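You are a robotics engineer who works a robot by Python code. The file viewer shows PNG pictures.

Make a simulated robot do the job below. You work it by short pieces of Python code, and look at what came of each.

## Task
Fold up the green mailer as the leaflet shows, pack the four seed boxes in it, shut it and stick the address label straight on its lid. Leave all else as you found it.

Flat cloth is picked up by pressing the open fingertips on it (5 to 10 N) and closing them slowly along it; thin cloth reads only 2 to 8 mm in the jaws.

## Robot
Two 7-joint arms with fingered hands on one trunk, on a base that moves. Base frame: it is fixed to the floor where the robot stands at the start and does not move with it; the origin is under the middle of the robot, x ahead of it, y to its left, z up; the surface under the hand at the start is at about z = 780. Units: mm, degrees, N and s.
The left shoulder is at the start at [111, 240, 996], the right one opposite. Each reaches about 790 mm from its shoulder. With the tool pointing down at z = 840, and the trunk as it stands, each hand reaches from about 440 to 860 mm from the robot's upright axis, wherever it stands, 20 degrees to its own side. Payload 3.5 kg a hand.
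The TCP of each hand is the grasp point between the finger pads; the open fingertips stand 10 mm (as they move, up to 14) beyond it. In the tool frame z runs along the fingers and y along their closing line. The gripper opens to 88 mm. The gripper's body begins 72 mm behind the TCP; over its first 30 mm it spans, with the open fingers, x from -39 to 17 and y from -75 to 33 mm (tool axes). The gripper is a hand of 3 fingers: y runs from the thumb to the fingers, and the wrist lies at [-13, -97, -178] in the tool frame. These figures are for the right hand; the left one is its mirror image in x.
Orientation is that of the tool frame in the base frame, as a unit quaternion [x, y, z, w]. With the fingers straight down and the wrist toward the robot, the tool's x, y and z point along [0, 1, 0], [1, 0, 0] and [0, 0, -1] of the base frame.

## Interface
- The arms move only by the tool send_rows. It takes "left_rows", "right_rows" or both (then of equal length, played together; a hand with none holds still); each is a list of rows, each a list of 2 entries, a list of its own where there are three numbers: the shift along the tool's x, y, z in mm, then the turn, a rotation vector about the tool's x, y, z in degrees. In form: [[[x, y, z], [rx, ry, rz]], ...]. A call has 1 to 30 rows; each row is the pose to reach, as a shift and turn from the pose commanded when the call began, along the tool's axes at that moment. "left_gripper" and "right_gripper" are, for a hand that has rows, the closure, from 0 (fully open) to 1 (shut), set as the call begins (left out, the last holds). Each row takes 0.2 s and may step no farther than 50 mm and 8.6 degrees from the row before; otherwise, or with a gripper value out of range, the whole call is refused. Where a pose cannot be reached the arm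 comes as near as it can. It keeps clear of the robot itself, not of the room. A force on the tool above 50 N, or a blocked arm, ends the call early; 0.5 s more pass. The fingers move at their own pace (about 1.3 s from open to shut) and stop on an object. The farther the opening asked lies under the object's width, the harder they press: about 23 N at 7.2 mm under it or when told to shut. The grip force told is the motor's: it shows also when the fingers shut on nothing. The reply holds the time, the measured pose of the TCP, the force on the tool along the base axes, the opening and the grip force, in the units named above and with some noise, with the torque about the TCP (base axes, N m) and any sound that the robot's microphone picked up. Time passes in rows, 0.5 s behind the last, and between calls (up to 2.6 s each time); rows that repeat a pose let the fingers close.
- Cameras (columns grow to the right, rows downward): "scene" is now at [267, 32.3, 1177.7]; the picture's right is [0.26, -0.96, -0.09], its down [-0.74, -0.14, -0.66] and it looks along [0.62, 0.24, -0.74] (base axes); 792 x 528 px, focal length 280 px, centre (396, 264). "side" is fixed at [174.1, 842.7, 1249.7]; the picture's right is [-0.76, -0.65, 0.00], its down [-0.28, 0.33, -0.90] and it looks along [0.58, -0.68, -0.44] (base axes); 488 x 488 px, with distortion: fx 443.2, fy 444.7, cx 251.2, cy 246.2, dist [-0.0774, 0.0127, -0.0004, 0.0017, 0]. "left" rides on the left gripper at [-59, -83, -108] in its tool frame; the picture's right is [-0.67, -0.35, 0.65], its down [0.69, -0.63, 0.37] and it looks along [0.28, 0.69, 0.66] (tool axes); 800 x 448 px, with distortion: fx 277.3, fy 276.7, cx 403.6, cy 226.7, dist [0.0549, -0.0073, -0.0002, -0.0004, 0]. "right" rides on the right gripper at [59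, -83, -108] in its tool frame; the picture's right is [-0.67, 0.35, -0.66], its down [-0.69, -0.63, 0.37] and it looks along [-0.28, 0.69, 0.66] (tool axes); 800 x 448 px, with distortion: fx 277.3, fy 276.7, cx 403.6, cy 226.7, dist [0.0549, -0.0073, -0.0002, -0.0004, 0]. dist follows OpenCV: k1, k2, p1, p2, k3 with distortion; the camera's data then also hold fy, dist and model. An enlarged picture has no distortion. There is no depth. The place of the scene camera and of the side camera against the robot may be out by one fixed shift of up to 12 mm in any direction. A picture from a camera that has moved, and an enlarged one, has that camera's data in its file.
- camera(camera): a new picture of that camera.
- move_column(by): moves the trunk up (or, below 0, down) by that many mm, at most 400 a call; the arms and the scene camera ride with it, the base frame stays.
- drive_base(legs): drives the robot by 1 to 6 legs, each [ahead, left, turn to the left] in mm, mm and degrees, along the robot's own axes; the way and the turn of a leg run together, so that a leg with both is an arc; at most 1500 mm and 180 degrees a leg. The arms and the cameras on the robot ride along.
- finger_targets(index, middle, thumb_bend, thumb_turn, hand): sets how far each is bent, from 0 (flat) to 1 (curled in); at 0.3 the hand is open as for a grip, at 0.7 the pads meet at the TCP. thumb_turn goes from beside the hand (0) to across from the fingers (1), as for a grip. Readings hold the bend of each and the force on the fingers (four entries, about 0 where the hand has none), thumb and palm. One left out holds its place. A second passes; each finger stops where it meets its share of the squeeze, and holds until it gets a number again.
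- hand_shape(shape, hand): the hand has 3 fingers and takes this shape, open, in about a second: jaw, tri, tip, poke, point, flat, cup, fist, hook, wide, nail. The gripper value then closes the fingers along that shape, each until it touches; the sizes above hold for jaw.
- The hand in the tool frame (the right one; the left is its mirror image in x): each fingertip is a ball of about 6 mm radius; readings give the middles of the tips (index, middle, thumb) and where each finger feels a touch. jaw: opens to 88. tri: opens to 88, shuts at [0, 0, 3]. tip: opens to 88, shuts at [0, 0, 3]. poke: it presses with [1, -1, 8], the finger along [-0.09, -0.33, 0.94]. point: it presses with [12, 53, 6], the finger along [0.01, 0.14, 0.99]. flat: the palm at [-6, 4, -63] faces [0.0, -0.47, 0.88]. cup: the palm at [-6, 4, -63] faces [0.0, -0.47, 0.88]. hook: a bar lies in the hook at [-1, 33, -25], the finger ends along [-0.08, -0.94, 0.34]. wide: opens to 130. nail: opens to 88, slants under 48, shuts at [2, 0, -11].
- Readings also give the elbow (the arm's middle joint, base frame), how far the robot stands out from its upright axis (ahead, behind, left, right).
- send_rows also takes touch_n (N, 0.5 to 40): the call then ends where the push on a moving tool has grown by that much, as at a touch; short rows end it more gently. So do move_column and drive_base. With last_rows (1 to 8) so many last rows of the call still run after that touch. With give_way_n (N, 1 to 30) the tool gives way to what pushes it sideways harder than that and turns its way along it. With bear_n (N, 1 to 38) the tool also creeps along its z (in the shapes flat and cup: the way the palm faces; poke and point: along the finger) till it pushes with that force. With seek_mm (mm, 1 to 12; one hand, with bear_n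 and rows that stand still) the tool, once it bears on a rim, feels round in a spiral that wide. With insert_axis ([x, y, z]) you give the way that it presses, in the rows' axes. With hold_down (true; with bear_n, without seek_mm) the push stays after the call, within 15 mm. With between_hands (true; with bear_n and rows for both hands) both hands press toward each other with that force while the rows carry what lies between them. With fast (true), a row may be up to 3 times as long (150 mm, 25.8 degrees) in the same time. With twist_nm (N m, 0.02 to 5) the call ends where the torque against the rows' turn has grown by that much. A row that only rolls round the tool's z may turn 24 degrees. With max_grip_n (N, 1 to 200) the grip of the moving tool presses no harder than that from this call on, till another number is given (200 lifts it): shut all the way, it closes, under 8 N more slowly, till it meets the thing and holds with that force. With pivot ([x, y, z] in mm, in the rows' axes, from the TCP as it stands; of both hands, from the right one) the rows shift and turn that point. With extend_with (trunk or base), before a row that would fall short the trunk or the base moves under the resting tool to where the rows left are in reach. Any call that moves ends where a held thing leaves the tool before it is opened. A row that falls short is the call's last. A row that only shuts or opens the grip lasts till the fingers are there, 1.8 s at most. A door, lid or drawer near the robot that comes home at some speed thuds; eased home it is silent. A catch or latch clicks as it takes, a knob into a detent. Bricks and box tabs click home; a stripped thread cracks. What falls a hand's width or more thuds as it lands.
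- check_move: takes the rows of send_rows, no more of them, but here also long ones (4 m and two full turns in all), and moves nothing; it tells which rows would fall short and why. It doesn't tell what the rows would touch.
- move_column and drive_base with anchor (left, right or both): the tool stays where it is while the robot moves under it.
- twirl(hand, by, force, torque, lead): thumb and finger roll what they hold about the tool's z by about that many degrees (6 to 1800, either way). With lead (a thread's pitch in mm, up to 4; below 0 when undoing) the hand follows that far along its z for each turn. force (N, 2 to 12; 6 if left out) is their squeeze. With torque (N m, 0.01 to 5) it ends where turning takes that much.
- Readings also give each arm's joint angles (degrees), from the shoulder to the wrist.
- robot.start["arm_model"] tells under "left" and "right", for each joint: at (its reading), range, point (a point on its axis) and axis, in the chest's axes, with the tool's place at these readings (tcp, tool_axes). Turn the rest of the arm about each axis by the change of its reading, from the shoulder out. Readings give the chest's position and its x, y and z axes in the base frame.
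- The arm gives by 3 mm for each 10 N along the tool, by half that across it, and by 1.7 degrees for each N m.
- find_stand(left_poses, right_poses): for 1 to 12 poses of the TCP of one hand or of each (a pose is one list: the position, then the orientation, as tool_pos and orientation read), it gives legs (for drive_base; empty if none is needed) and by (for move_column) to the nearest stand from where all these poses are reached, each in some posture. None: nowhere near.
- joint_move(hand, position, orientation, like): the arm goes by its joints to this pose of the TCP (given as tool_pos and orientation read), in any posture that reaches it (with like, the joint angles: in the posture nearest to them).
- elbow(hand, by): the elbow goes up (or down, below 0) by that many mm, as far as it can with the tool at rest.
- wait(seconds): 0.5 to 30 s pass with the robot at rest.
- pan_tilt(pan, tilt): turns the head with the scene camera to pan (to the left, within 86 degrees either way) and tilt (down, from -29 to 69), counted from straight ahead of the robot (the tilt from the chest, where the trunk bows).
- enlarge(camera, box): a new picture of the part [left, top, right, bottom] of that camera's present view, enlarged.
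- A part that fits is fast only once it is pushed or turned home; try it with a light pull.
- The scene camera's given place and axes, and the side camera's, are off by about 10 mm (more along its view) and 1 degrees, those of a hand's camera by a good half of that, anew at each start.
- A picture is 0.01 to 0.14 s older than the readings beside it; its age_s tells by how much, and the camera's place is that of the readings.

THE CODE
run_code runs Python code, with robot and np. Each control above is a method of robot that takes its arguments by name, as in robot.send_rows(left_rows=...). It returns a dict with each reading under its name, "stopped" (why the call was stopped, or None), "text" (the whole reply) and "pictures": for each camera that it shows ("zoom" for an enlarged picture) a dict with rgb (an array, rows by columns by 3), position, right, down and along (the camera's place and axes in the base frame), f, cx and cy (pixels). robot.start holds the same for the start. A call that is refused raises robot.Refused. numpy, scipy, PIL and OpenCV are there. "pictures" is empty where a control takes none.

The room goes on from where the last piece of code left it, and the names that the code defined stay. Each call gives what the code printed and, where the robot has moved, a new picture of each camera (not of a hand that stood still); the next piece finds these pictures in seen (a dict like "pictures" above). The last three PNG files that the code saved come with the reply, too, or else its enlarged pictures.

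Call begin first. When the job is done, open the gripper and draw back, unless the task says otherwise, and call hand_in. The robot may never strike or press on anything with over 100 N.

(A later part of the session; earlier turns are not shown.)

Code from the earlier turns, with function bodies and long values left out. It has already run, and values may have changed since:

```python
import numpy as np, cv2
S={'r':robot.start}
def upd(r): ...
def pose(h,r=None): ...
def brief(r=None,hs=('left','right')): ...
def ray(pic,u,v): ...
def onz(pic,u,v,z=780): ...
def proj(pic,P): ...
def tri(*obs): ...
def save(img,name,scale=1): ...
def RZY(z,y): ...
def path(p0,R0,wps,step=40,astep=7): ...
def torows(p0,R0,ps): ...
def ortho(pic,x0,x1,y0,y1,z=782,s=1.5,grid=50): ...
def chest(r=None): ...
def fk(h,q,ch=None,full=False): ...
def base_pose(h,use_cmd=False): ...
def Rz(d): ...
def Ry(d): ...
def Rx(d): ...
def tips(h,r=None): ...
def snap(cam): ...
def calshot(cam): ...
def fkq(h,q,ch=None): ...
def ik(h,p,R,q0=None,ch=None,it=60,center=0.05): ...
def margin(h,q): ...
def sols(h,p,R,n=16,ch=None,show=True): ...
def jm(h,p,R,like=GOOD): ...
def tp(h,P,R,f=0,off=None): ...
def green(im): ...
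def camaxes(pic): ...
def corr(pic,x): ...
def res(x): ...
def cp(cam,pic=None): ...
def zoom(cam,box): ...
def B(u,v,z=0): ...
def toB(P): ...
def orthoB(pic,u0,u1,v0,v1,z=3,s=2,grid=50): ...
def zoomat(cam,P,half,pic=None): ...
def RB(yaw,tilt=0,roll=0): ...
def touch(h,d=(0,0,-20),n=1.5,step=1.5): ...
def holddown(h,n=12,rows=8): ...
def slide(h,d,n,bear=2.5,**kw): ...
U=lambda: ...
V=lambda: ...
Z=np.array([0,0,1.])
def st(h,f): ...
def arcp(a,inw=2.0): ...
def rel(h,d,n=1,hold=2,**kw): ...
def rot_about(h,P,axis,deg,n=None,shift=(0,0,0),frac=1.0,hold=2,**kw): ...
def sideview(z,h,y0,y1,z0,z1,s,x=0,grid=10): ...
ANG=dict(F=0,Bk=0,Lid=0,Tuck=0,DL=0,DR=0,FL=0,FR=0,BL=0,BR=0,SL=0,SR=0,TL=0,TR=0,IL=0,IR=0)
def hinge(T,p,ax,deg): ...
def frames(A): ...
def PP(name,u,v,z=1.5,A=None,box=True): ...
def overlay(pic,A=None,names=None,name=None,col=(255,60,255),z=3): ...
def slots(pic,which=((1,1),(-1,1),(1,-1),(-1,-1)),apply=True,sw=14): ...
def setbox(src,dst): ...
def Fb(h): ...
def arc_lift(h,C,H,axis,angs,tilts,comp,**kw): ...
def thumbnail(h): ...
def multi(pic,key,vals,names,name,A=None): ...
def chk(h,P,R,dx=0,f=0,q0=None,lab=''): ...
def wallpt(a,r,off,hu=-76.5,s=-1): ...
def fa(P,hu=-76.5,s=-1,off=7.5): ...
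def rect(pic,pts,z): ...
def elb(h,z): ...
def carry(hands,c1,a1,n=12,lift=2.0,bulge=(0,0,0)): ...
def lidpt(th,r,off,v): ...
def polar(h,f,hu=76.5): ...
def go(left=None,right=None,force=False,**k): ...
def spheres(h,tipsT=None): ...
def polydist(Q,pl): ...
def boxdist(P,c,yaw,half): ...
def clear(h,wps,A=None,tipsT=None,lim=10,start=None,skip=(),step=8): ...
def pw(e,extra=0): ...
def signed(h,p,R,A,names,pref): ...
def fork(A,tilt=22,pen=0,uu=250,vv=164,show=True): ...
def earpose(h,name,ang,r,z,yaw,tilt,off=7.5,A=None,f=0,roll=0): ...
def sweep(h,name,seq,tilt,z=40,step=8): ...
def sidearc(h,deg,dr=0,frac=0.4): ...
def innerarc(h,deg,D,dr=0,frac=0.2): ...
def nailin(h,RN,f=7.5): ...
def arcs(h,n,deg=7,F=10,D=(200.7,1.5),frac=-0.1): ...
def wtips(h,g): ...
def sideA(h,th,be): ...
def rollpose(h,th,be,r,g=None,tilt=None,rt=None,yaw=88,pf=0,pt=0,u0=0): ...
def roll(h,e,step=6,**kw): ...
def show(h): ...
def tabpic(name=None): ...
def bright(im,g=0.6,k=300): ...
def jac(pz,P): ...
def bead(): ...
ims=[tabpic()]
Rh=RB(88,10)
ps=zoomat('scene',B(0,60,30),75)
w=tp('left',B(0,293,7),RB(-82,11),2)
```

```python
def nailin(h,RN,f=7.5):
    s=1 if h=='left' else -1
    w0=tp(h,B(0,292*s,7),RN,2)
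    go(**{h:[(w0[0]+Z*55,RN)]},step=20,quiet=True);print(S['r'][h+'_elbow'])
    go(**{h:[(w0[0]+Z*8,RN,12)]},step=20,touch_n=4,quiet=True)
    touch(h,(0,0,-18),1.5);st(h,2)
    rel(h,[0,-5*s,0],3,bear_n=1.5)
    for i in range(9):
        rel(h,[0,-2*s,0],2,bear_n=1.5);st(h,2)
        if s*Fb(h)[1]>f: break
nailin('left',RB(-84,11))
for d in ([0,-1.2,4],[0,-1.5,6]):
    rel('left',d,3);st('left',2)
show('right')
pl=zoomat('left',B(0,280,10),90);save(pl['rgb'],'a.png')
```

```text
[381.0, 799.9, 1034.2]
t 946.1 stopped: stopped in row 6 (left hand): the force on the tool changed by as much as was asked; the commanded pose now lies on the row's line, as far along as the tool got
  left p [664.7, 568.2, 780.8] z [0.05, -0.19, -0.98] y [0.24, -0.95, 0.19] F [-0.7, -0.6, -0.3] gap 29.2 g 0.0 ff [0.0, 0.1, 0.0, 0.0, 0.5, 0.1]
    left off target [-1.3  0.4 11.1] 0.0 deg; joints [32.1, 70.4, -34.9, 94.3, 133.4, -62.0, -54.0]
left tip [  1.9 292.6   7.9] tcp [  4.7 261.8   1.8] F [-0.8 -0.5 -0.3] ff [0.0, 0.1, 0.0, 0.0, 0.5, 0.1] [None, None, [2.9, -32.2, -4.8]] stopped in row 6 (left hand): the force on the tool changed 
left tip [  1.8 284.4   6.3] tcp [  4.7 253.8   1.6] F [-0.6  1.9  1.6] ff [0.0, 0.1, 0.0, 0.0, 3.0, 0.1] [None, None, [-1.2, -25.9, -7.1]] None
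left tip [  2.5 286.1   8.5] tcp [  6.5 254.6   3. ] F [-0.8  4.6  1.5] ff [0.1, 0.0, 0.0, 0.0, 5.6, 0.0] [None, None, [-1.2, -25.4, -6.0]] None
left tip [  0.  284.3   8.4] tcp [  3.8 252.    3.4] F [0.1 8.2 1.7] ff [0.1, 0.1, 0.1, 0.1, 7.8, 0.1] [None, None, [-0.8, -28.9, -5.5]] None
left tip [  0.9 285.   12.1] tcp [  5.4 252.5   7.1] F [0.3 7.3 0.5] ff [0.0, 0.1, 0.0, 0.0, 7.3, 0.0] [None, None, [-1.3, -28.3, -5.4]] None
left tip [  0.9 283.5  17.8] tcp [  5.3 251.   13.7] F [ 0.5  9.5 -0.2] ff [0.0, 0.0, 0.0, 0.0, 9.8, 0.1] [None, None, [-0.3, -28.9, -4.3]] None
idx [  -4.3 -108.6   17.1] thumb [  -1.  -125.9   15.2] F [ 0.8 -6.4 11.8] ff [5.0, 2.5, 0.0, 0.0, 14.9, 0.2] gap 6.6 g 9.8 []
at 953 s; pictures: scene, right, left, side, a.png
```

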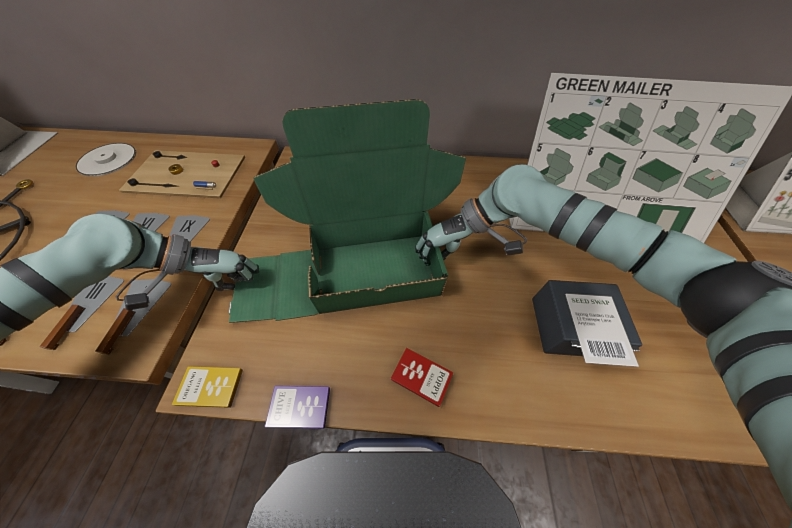

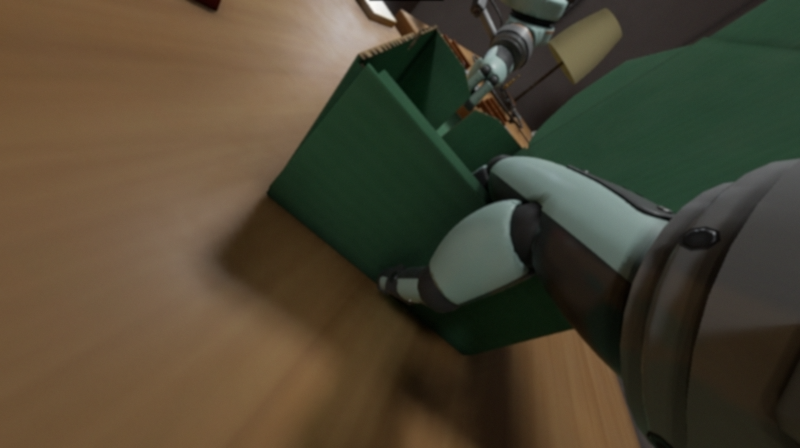

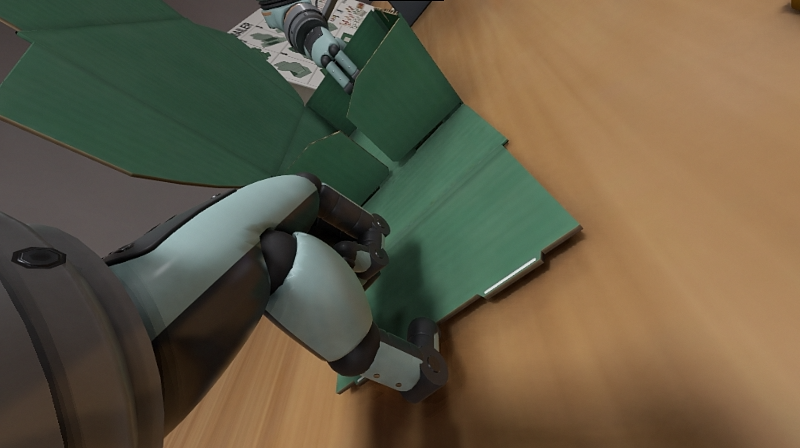

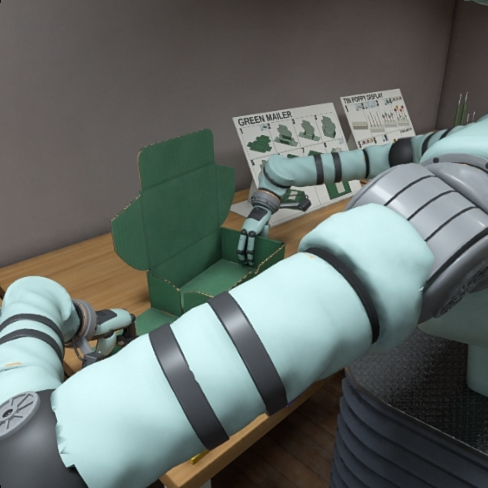

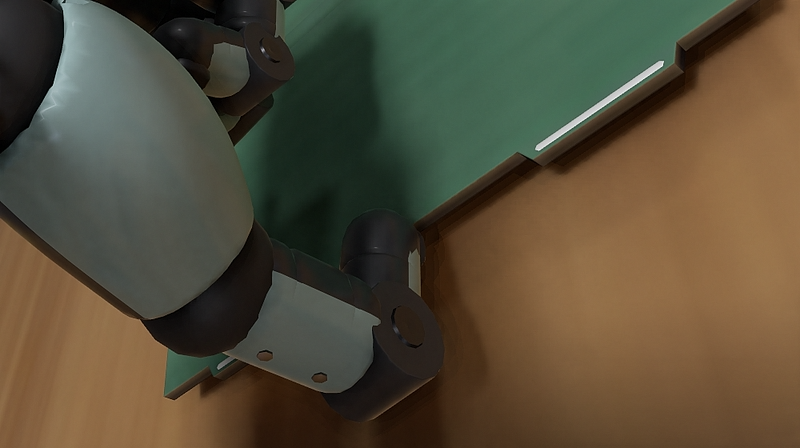

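```python
def arcs(h,n,deg=7,F=10,D=(200.7,1.5),frac=-0.1):
    for i in range(n):
        f=S['r'][h+'_finger forces'][4]
        f=innerarc(h,deg,D,dr=float(np.clip((f-F)*0.55,-2.5,2.5)),frac=frac)
        if f<0.6 or f>22: return False
    return True
ok=arcs('left',6,F=10.5)
show('right')
ok=ok and arcs('left',3,frac=0.4,D=(200.5,3),F=11)
ok=ok and arcs('left',4,frac=0.6,D=(199.5,4),F=11)
show('right')
```

```text
c [  4.2 278.4  20.9] F [-0.5 10.9  2.1] ff [0.0, 0.0, 0.0, 0.0, 10.7, 0.0] [None, None, [2.0, -29.6, -2.9]]
c [  3.5 275.4  30.2] F [ 0.6 10.7  1.9] ff [0.0, 0.0, 0.0, 0.0, 10.8, 0.1] [None, None, [2.2, -30.5, -3.0]]
c [  4.6 270.2  40.1] F [-1.3  9.6  3.8] ff [0.0, 0.0, 0.0, 0.0, 9.9, 0.0] [None, None, [2.7, -28.6, -2.9]]
c [  5.1 266.2  48.5] F [-1.1  9.1  4.8] ff [0.1, 0.1, 0.1, 0.1, 10.2, 0.0] [None, None, [2.1, -29.5, -3.3]]
c [  3.9 257.3  56.9] F [-0.9  8.3  5.9] ff [0.0, 0.0, 0.1, 0.0, 9.3, 0.0] [None, None, [2.0, -29.0, -2.6]]
c [  3.5 252.8  64.8] F [-1.   9.3  9.1] ff [0.0, 0.0, 0.0, 0.1, 12.3, 0.0] [None, None, [2.2, -29.5, -4.3]]
idx [  -3.5 -107.9   16.9] thumb [   0.9 -125.    14.8] F [ 2.6 -5.4 11.9] ff [5.3, 2.6, 0.0, 0.0, 14.0, 1.0] gap 6.8 g 9.8 []
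c [  3.7 241.5  68.2] F [-0.7  5.8  5.5] ff [0.1, 0.1, 0.0, 0.0, 6.8, 0.0] [None, None, [0.8, -28.7, -2.4]]
c [  5.6 231.6  76.2] F [-1.   4.9  9.6] ff [0.0, 0.1, 0.0, 0.1, 11.2, 0.1] [None, None, [3.0, -27.2, -4.5]]
c [  4.7 222.7  77.3] F [-1.3  2.6  7. ] ff [0.1, 0.0, 0.0, 0.0, 7.9, 0.1] [None, None, [3.2, -27.4, -3.8]]
c [  6.2 209.2  80.2] F [0.2 2.  9.1] ff [0.0, 0.1, 0.1, 0.1, 9.0, 0.0] [None, None, [2.6, -25.8, -4.2]]
c [  3.9 200.1  78.9] F [-0.9  0.6  8.8] ff [0.1, 0.1, 0.0, 0.0, 8.5, 0.0] [None, None, [2.6, -26.1, -4.1]]
c [  7.2 191.4  78.9] F [ 0.8 -1.4  7.4] ff [0.0, 0.0, 0.0, 0.0, 7.3, 0.0] [None, None, [4.3, -26.3, -4.0]]
c [  5.3 182.   74.6] F [ 0.4 -2.2  9.9] ff [0.0, 0.0, 0.0, 0.1, 10.1, 0.0] [None, None, [2.5, -26.2, -4.1]]
idx [  -3.4 -109.1   17.4] thumb [   0.2 -126.    15.5] F [ 0.6 -4.7 14. ] ff [5.6, 2.9, 0.0, 0.0, 13.9, 3.3] gap 6.8 g 10.5 []
at 965 s; pictures: scene, left, side
```

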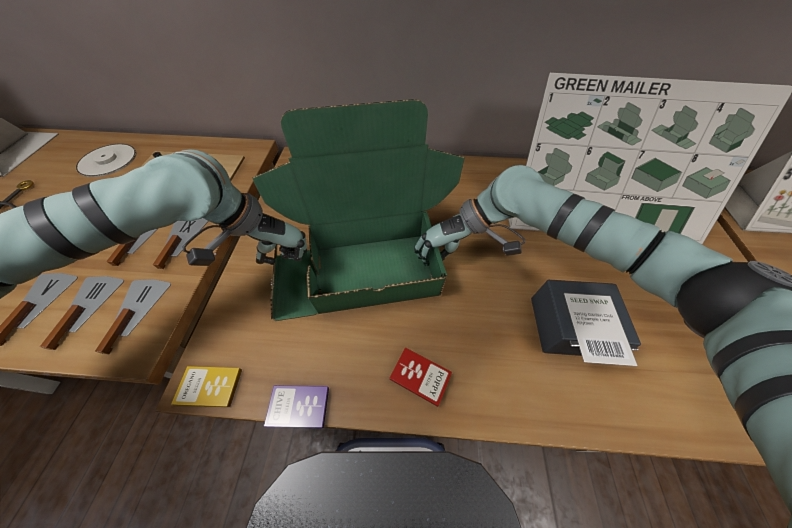

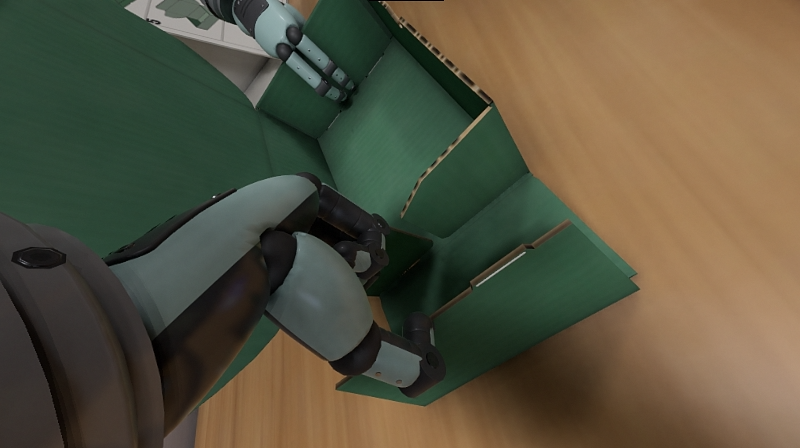

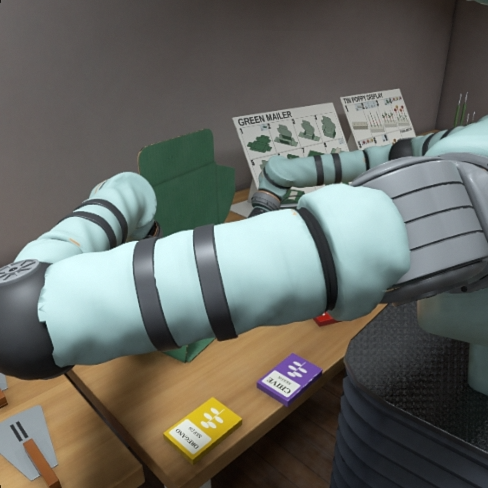

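```python
for i in range(4):
    f=S['r']['left_finger forces'][4]
    innerarc('left',-10,(200,3),dr=float(np.clip((f-7)*0.55,-2,2)),frac=0.4)
rel('left',[0,10,14],6);rel('left',[0,15,20],3);st('left',2)
go(left=[(B(-10,345,140),RB(-84,4))],step=20,quiet=True)
upd(robot.hand_shape(shape='wide',hand='left'))
go(left=[(None,None)],left_gripper=0,hold=4,quiet=True)
upd(robot.finger_targets(thumb_bend=0.75,hand='left'));print(S['r']['left_fingertips'])
ps=zoomat('scene',B(0,200,40),60);multi(ps,['IL','TL'],[25,30,35],['SL','IL'],'a.png')
```

```text
c [  7.  193.9  78.6] F [-0.4 -0.2  8.4] ff [0.0, 0.0, 0.0, 0.1, 8.4, 0.0] [None, None, [3.0, -26.7, -4.2]]
c [  4.4 209.3  79.3] F [0.1 1.6 7.6] ff [0.1, 0.0, 0.1, 0.0, 7.7, 0.0] [None, None, [2.5, -26.8, -4.0]]
c [  4.6 222.8  74.6] F [-0.6  1.8  9.3] ff [0.0, 0.0, 0.0, 0.1, 9.9, 0.0] [None, None, [1.8, -26.5, -3.7]]
c [  4.3 235.6  71.7] F [-0.6  4.4  9.1] ff [0.0, 0.0, 0.0, 0.0, 10.1, 0.0] [None, None, [2.9, -26.2, -4.0]]
left tip [  0.9 262.2 106.3] tcp [  4.5 231.5  99.7] F [0.5 1.1 0. ] ff [0.0, 0.0, 0.0, 0.0, 0.0, 0.1] None None
[[-4.9, 69.9, -12.0], [9.7, 70.7, -10.1], [9.3, -33.4, 4.5]]
at 976 s; pictures: scene, left, side, a.png
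```

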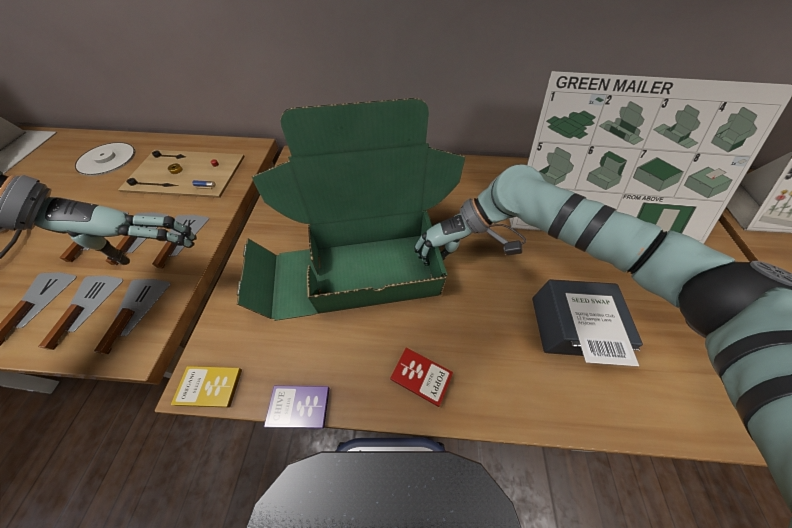

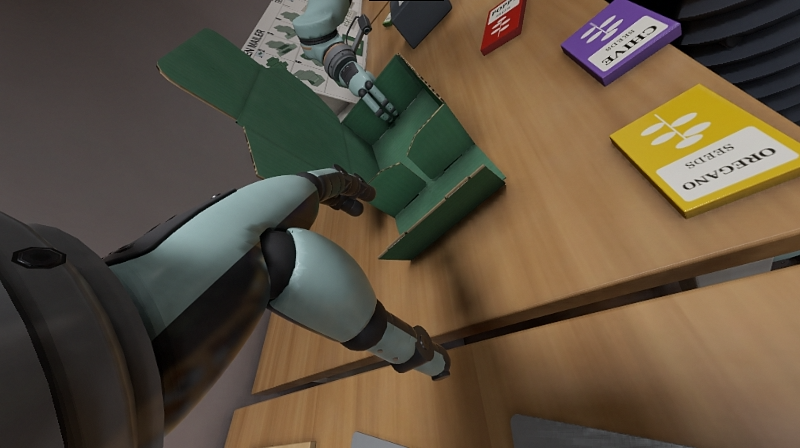

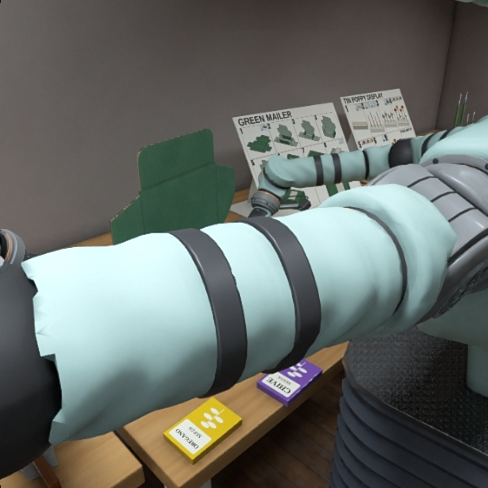

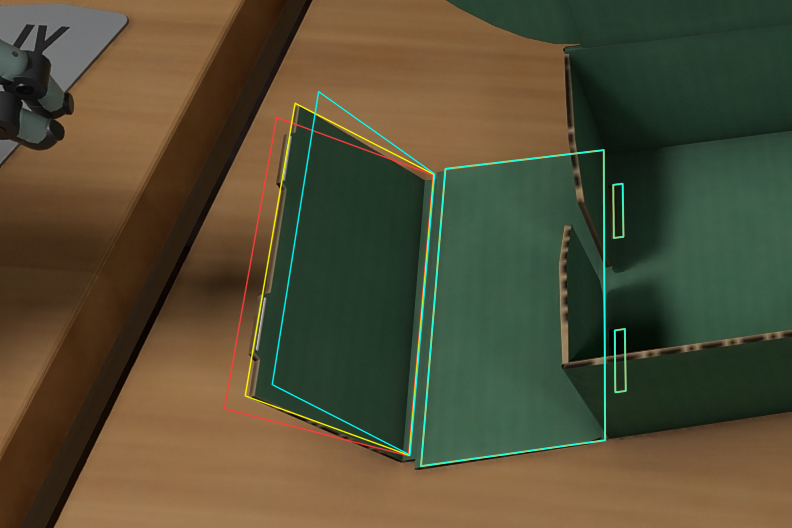

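```python
ANG.update(TL=30,IL=30)
for i in range(2): upd(robot.finger_targets(thumb_bend=1.0,hand='left'));print(S['r']['left_fingertips'])
p,R,g,tilt,A,t=rollpose('left',th=0,be=62,r=22,g=0,tilt=3,yaw=84)
w=[(p+V()*50+Z*60,R),(p+V()*46+Z*4,R,12),(p+V()*30+Z*2,R,6)]
clear('left',w,lim=30);print(toB(p), toB(w[1][0]+R.apply(S['r']['left_fingertips'][2])))
```

```text
[[-4.9, 69.9, -12.0], [9.7, 70.7, -10.1], [1.1, 5.7, -0.4]]
[[-4.9, 69.9, -12.0], [9.7, 70.7, -10.1], [4.4, 25.8, -16.1]]
  clear left {'IL': (19.3, 'idx2', '21/21'), 'next': (1.4, 'th2', '18/21'), 'table': (14.6, 'mid3', '21/21')}
[ -9.4 289.5   4.8] [ -2.4 311.2  26.2]
at 979 s; pictures: scene, left, side
```

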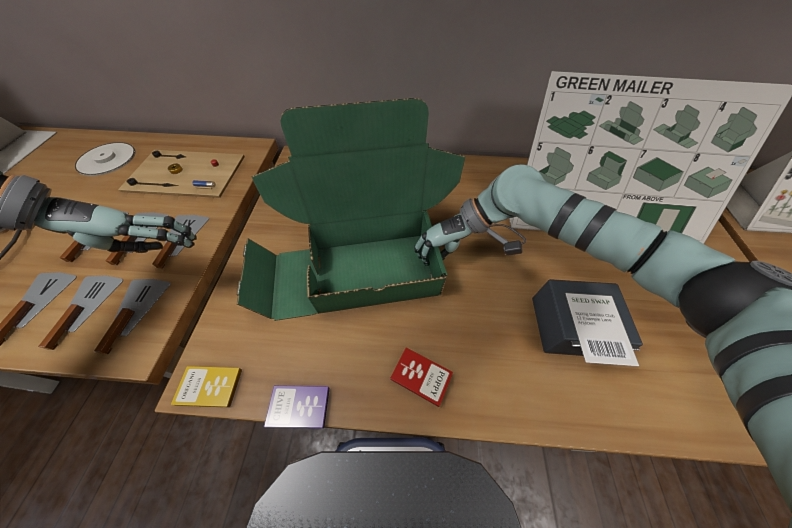

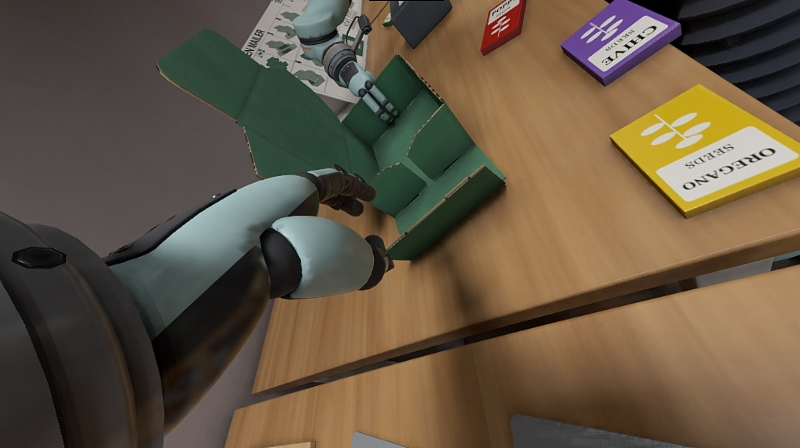

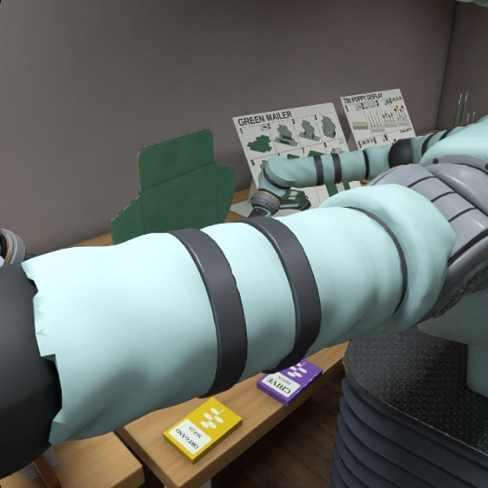

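```python
w=[(p+V()*45+Z*60,R),(p+V()*40+Z*18,R,12),(p+V()*22+Z*6,R,6)]
clear('left',w,lim=30)
go(left=w,step=20,touch_n=4);print(S['r']['left_elbow'])
def rollng(h,e,step=6):
    p,R,g,tilt,A,t=rollpose(h,**e)
    go(**{h:[(p,R)]},step=step,astep=3,hold=1,quiet=True);r=S['r']
    T=toB(tips(h));print('th',e['th'],'be',e['be'],'idx',T[0],'thumb',T[2],'F',Fb(h),'ff',r[h+'_finger forces'],r['stopped'] and r['stopped'][:50]);return A
if not S['r']['stopped']:
    for e in [dict(th=0,be=66,r=20,g=0,tilt=3,yaw=84),dict(th=7,be=70,r=20,g=0,tilt=6,yaw=84),dict(th=18,be=72,r=20,g=0,tilt=10,yaw=85),dict(th=30,be=75,r=20,g=0,tilt=14,yaw=85),dict(th=42,be=77,r=22,g=0,tilt=18,yaw=86)]: A=rollng('left',e)
show('right')
ps=zoomat('scene',B(0,160,60),60);overlay(ps,A=A,name='a.png')
```

```text
clear left {'IL': (10.4, 'idx2', '19/19'), 'next': (15.8, 'th2', '16/19'), 'table': (18.6, 'mid3', '19/19')}
t 985.2 stopped: None
  left p [641.2, 615.0, 789.3] z [0.01, -0.05, -1.0] y [0.25, -0.97, 0.05] F [-0.3, -0.3, -0.3] gap 36.2 g 0.1 ff [0.1, 0.0, 0.1, 0.1, 0.0, 0.1]
[367.5, 806.2, 1047.6]
th 0 be 66 idx [ -5.7 218.1  21.1] thumb [  0.8 268.6  18.1] F [-0.5  1.7 -0.3] ff [0.0, 1.4, 0.0, 0.1, 0.0, 0.0] None
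th 7 be 70 idx [ -6.1 213.   31.5] thumb [  1.  263.4  27.3] F [ 0.2  1.4 -0.2] ff [0.6, 0.9, 0.0, 0.0, 0.1, 0.0] None
th 18 be 72 idx [ -9.3 207.6  46.9] thumb [ -1.3 256.   41.4] F [-0.1  1.8 -0.2] ff [1.9, 0.2, 0.0, 0.0, 0.0, 0.1] None
th 30 be 75 idx [ -6.9 193.6  66.6] thumb [  1.  242.9  56.7] F [ 0.3  1.1 -0.8] ff [1.1, 0.5, 0.1, 0.1, 0.1, 0.1] None
th 42 be 77 idx [ -6.9 173.   81.1] thumb [  1.7 221.8  66.8] F [-1.   1.7  1. ] ff [0.1, 1.3, 0.0, 0.0, 0.0, 0.0] None
idx [  -3.7 -108.9   17.1] thumb [   0.1 -124.1   14.7] F [-0.1 -4.2 12.1] ff [5.4, 3.0, 0.1, 0.0, 12.8, 6.6] gap 6.0 g 10.1 []
at 991 s; pictures: scene, left, side, a.png
```

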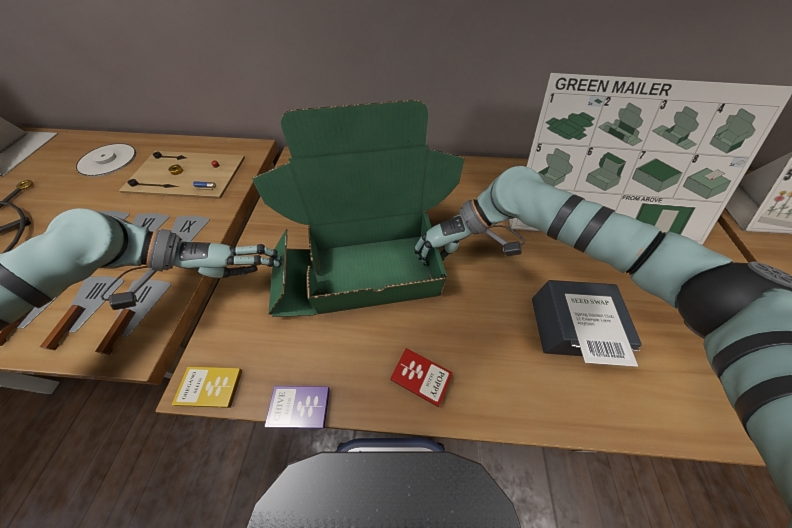

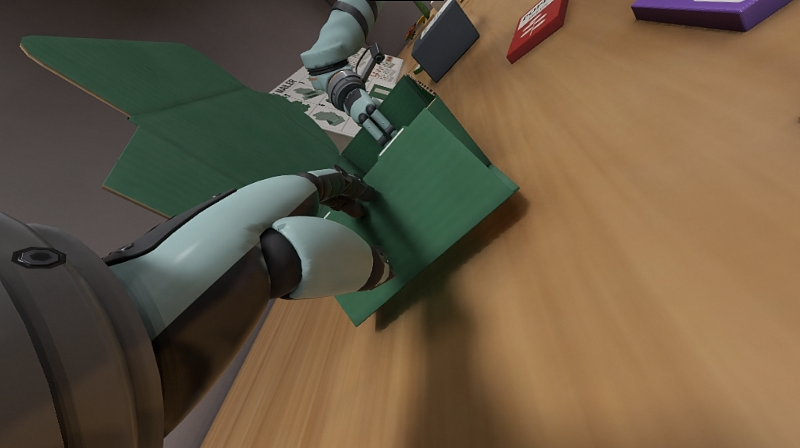

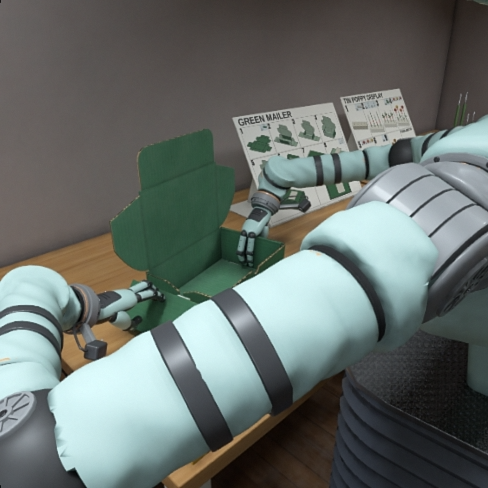

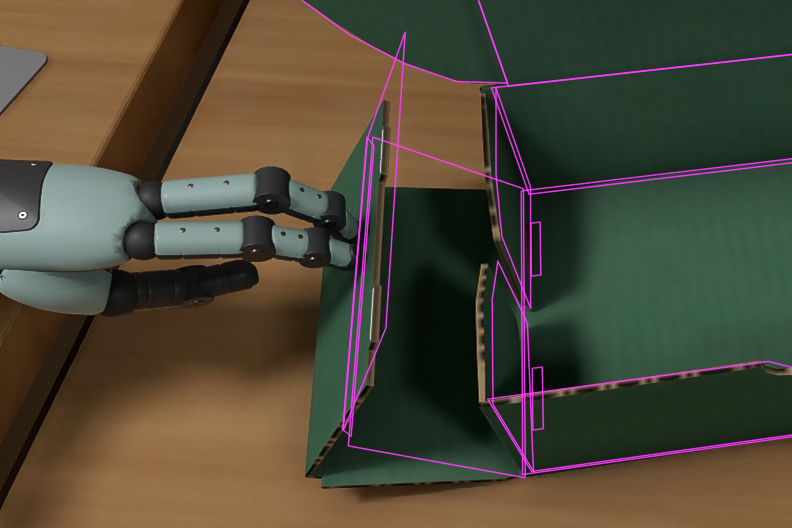

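```python
R=RB(-86,5);off=wtips('left',0)[:2].mean(0)
def fing(v,z,R=R): return tp('left',B(0,v,z),R,off=off)
go(left=[fing(200,74,RB(-86,14)),fing(235,66,RB(-86,8)),fing(250,50),fing(248,26),fing(228,17)],step=8,hold=2,quiet=True);show('left')
ps=zoomat('scene',B(0,180,40),60);multi(ps,['IL','TL'],[30,35,40],['SL','IL'],'a.png')
for i in range(14):
    rel('left',[0,-3 if S['r']['left_finger forces'][0]+S['r']['left_finger forces'][1]<1 else -1.3,-0.3],2);show('left')
    if sum(S['r']['left_finger forces'][:2])>4.8: break
print(S['r']['left_touch'])
```

```text
idx [ -7.4 227.9  16.2] thumb [  1.2 278.6  13. ] F [ 0.8 -0.   0.4] ff [0.0, 0.1, 0.0, 0.1, 0.0, 0.0] gap 36.4 g 0.1 []
idx [ -7.  224.6  15.9] thumb [  1.6 275.3  12.7] F [ 0.3 -0.6 -0.2] ff [0.1, 0.0, 0.1, 0.1, 0.0, 0.1] gap 36.4 g 0.0 []
idx [ -7.5 220.9  15.4] thumb [  1.  271.7  12.2] F [ 0.4 -0.1 -0.5] ff [0.0, 0.1, 0.1, 0.0, 0.0, 0.0] gap 36.4 g 0.1 []
idx [ -6.9 218.5  15.6] thumb [  1.7 269.2  12.4] F [0.4 2.  0.4] ff [0.1, 1.1, 0.0, 0.0, 0.0, 0.0] gap 36.4 g 0.4 []
idx [ -8.2 217.3  15.9] thumb [  0.2 268.1  12.7] F [0.  0.8 0.6] ff [0.0, 1.1, 0.0, 0.1, 0.1, 0.0] gap 36.4 g 0.6 []
idx [ -7.8 215.2  14.5] thumb [  0.7 265.9  11.1] F [0.1 2.1 0.3] ff [0.0, 1.9, 0.1, 0.0, 0.0, 0.0] gap 36.4 g 0.8 []
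idx [ -7.7 214.7  14.6] thumb [  0.9 265.4  11.3] F [0.3 1.6 1.1] ff [0.0, 2.1, 0.0, 0.0, 0.0, 0.1] gap 36.4 g 1.0 []
idx [ -6.3 213.3  14.8] thumb [  2.1 264.   11.4] F [-0.1  3.   1.1] ff [1.0, 2.1, 0.0, 0.0, 0.1, 0.0] gap 35.8 g 1.2 []
idx [ -7.8 214.4  13.3] thumb [  0.6 263.9  10.6] F [-0.5  5.1  1.4] ff [3.6, 1.3, 0.0, 0.0, 0.0, 0.0] gap 35.1 g 2.6 []
[[-8.5, 75.5, -6.9], [8.4, 78.2, -23.8], None]
at 1003 s; pictures: scene, left, side, a.png
```

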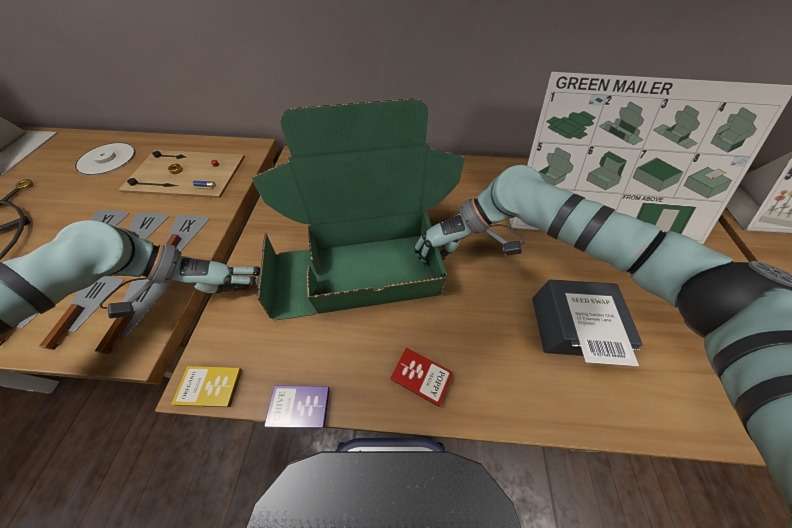

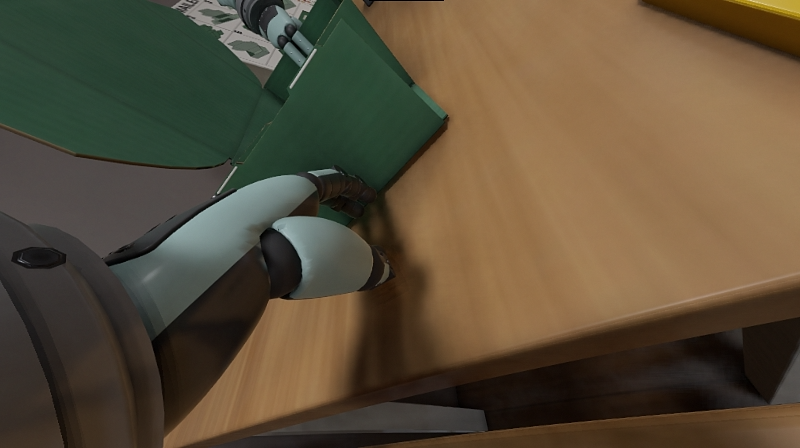

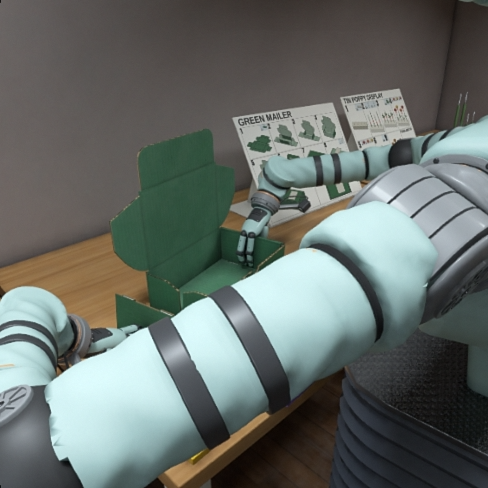

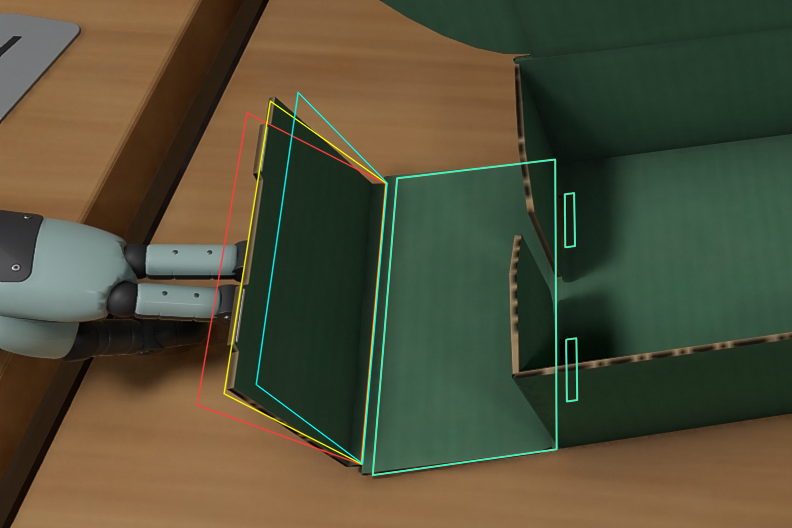

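```python
def footarc(h,deg,F=5,frac=-0.45):
    s=1 if h=='left' else -1;P=B(0,121*s,1.5);ref=tips(h)[:2].mean(0)
    d=ref-P;d-=U()*(d@U());r=np.linalg.norm(d);f=sum(S['r'][h+'_finger forces'][:2])
    rot_about(h,P,U()*s,deg,n=max(2,int(deg/2.5)),shift=d/r*float(np.clip((f-F)*0.7,-2,2)),frac=frac,ref=ref);show(h)
    return sum(S['r'][h+'_finger forces'][:2])
for i,F in enumerate((5,5,5,4.5)):
    f=footarc('left',6,F)
    if f<1.5: break
ps=zoomat('scene',B(0,170,50),60);multi(ps,'SL',[15,25,35],['SL'],'a.png')
```

```text
idx [ -8.3 213.   23. ] thumb [  1.3 261.4  19.1] F [-0.6  4.9  0.6] ff [3.3, 1.9, 0.1, 0.0, 0.0, 0.0] gap 34.3 g 2.5 []
idx [ -6.5 210.5  31. ] thumb [  1.4 257.8  24.8] F [0.3 3.5 0.6] ff [2.4, 1.5, 0.0, 0.1, 0.0, 0.0] gap 33.7 g 1.9 []
idx [ -8.5 209.4  40.5] thumb [ -0.5 255.7  31.6] F [-0.7  4.5 -0.4] ff [2.1, 1.7, 0.1, 0.1, 0.0, 0.1] gap 33.7 g 1.8 []
idx [ -7.2 202.5  49.9] thumb [  0.8 248.4  38.5] F [-0.3  7.8  2.1] ff [5.0, 2.7, 0.0, 0.0, 0.0, 0.1] gap 33.7 g 4.0 []
at 1007 s; pictures: scene, left, side, a.png
```

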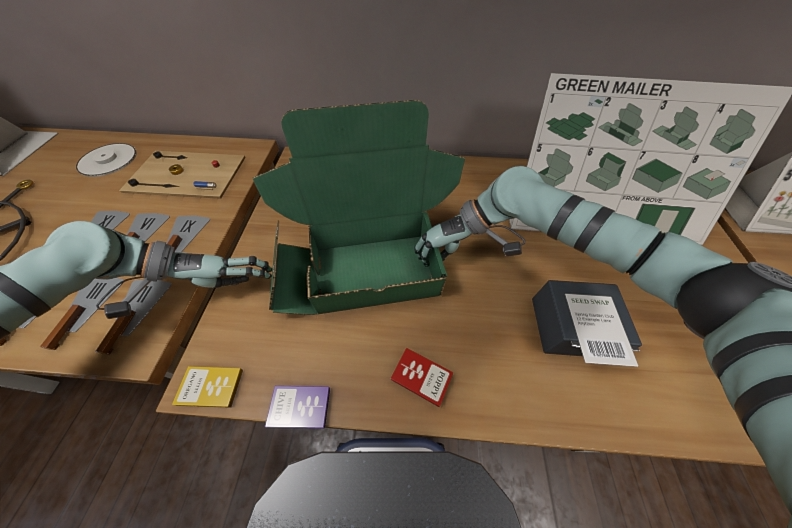

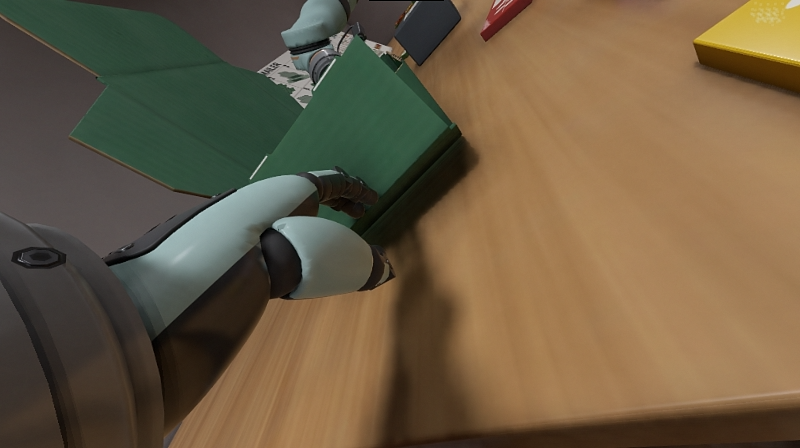

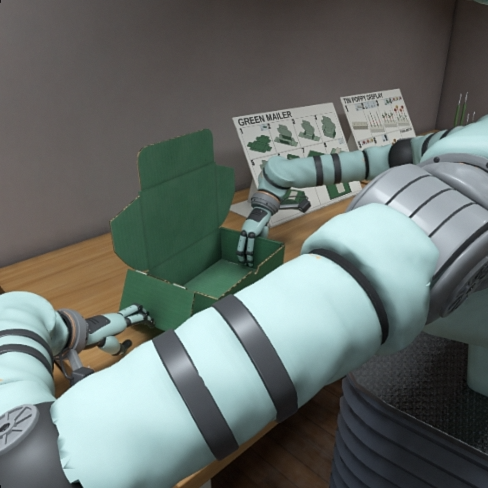

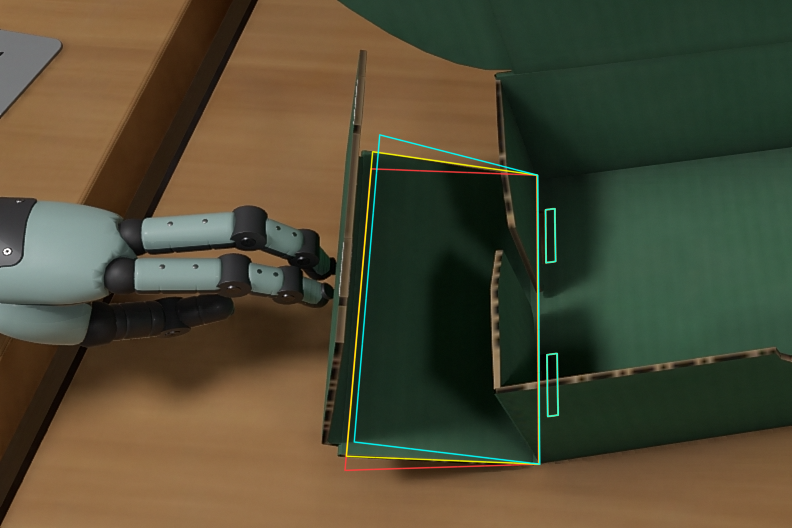

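```python
for F in (5,4.5,4,3.5,3):
    f=footarc('left',7,F,frac=-0.25)
    if f<0.8: break
print(np.degrees(np.arcsin(pose('left')[1].apply([0,1,0])[2])))
ps=zoomat('scene',B(0,140,60),60);multi(ps,'SL',[50,60,70],['SL','IL'],'a.png',A={'TL':42,'IL':42})
```

```text
idx [ -7.3 194.   61. ] thumb [  0.9 242.3  47.7] F [0.  2.9 0.3] ff [2.6, 0.7, 0.0, 0.0, 0.0, 0.0] gap 35.8 g 1.7 []
idx [ -7.8 186.1  70.6] thumb [  0.6 234.6  54.5] F [0.7 4.5 3. ] ff [0.0, 4.5, 0.0, 0.1, 0.0, 0.0] gap 36.5 g 2.4 []
idx [ -9.4 177.4  78.3] thumb [ -0.9 225.5  60.7] F [0.6 2.3 0.9] ff [0.1, 2.6, 0.0, 0.1, 0.1, 0.0] gap 36.5 g 1.8 []
idx [ -8.6 167.6  85.3] thumb [  0.  215.1  66.4] F [-0.2  1.6  1.7] ff [0.0, 2.7, 0.0, 0.0, 0.0, 0.0] gap 36.5 g 1.5 []
idx [ -8.7 155.2  89.9] thumb [ -0.1 202.2  69.7] F [-0.6  1.   1. ] ff [0.1, 2.3, 0.0, 0.0, 0.0, 0.0] gap 36.5 g 1.2 []
24.62269026512902
at 1012 s; pictures: scene, left, side, a.png
```

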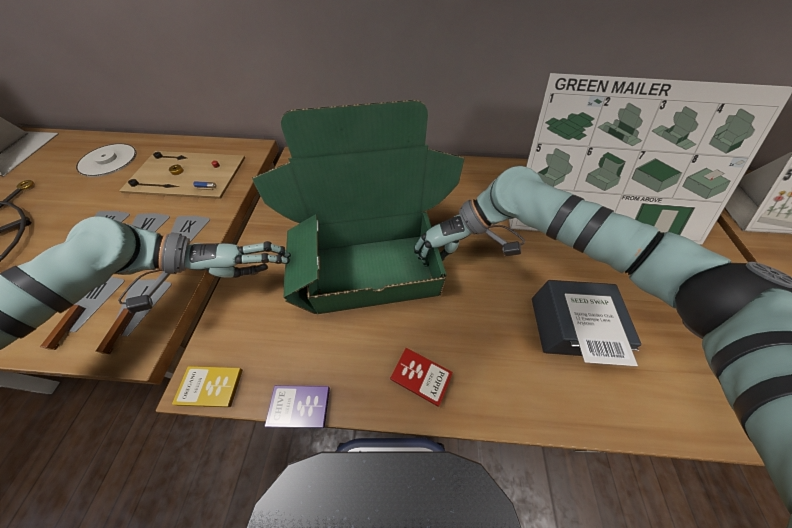

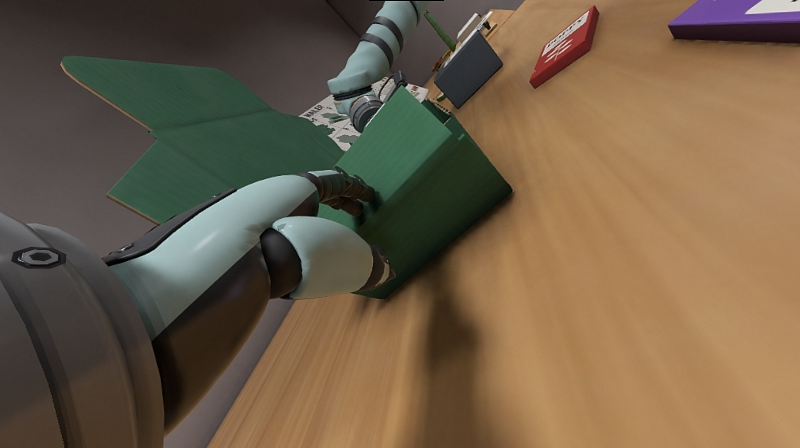

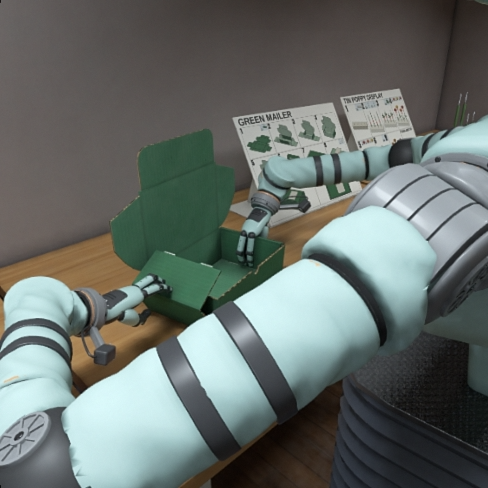

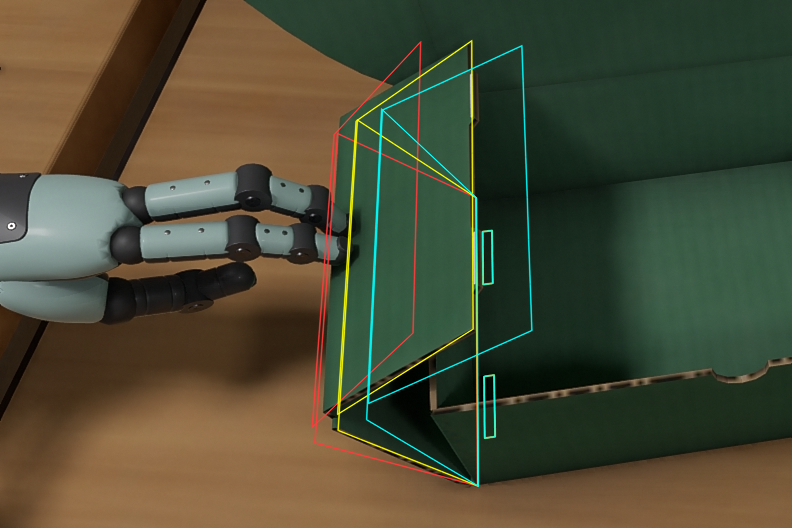

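```python
rel('left',[0,0,0],2,hold=8,left_gripper=0.0,max_grip_n=15);show('left');print(S['r']['left_fingertips'])
for e in [dict(th=64,be=86,r=18,g=0.15,tilt=26,yaw=87),dict(th=74,be=86,r=24,g=0.3,tilt=28,yaw=88),dict(th=84,be=86,r=32,g=0.42,tilt=28,yaw=88)]: A=roll('left',e)
ps=zoomat('scene',B(0,100,60),55);overlay(ps,A=A,name='a.png')
```

```text
idx [ -8.6 154.9  89.5] thumb [-13.2 284.1  31.4] F [-0.2  0.6  1.3] ff [0.0, 1.1, 0.0, 0.0, 0.0, 0.1] gap 129.6 g 0.0 []
[[-5.2, 70.6, -11.9], [9.4, 71.1, -11.0], [0.2, -71.0, -12.5]]
th 64 be 86 g 0.15 idx [ -5.7 146.6  87. ] thumb [ -5.8 248.1  38.5] F [-0.3  1.3  1.1] ff [0.3, 1.0, 0.0, 0.1, 0.0, 0.0] None
th 74 be 86 g 0.3 idx [ -6.3 117.1  99. ] thumb [ -4.1 209.1  50.2] F [-0.5  1.1  0. ] ff [0.0, 0.7, 0.0, 0.0, 0.0, 0.0] None
th 84 be 86 g 0.42 idx [-8.5 99.6 96.6] thumb [ -5.7 176.5  58.2] F [0.9 8.1 8.6] ff [9.2, 0.1, 0.0, 0.0, 12.7, 0.0] None
at 1019 s; pictures: scene, left, side, a.png
```

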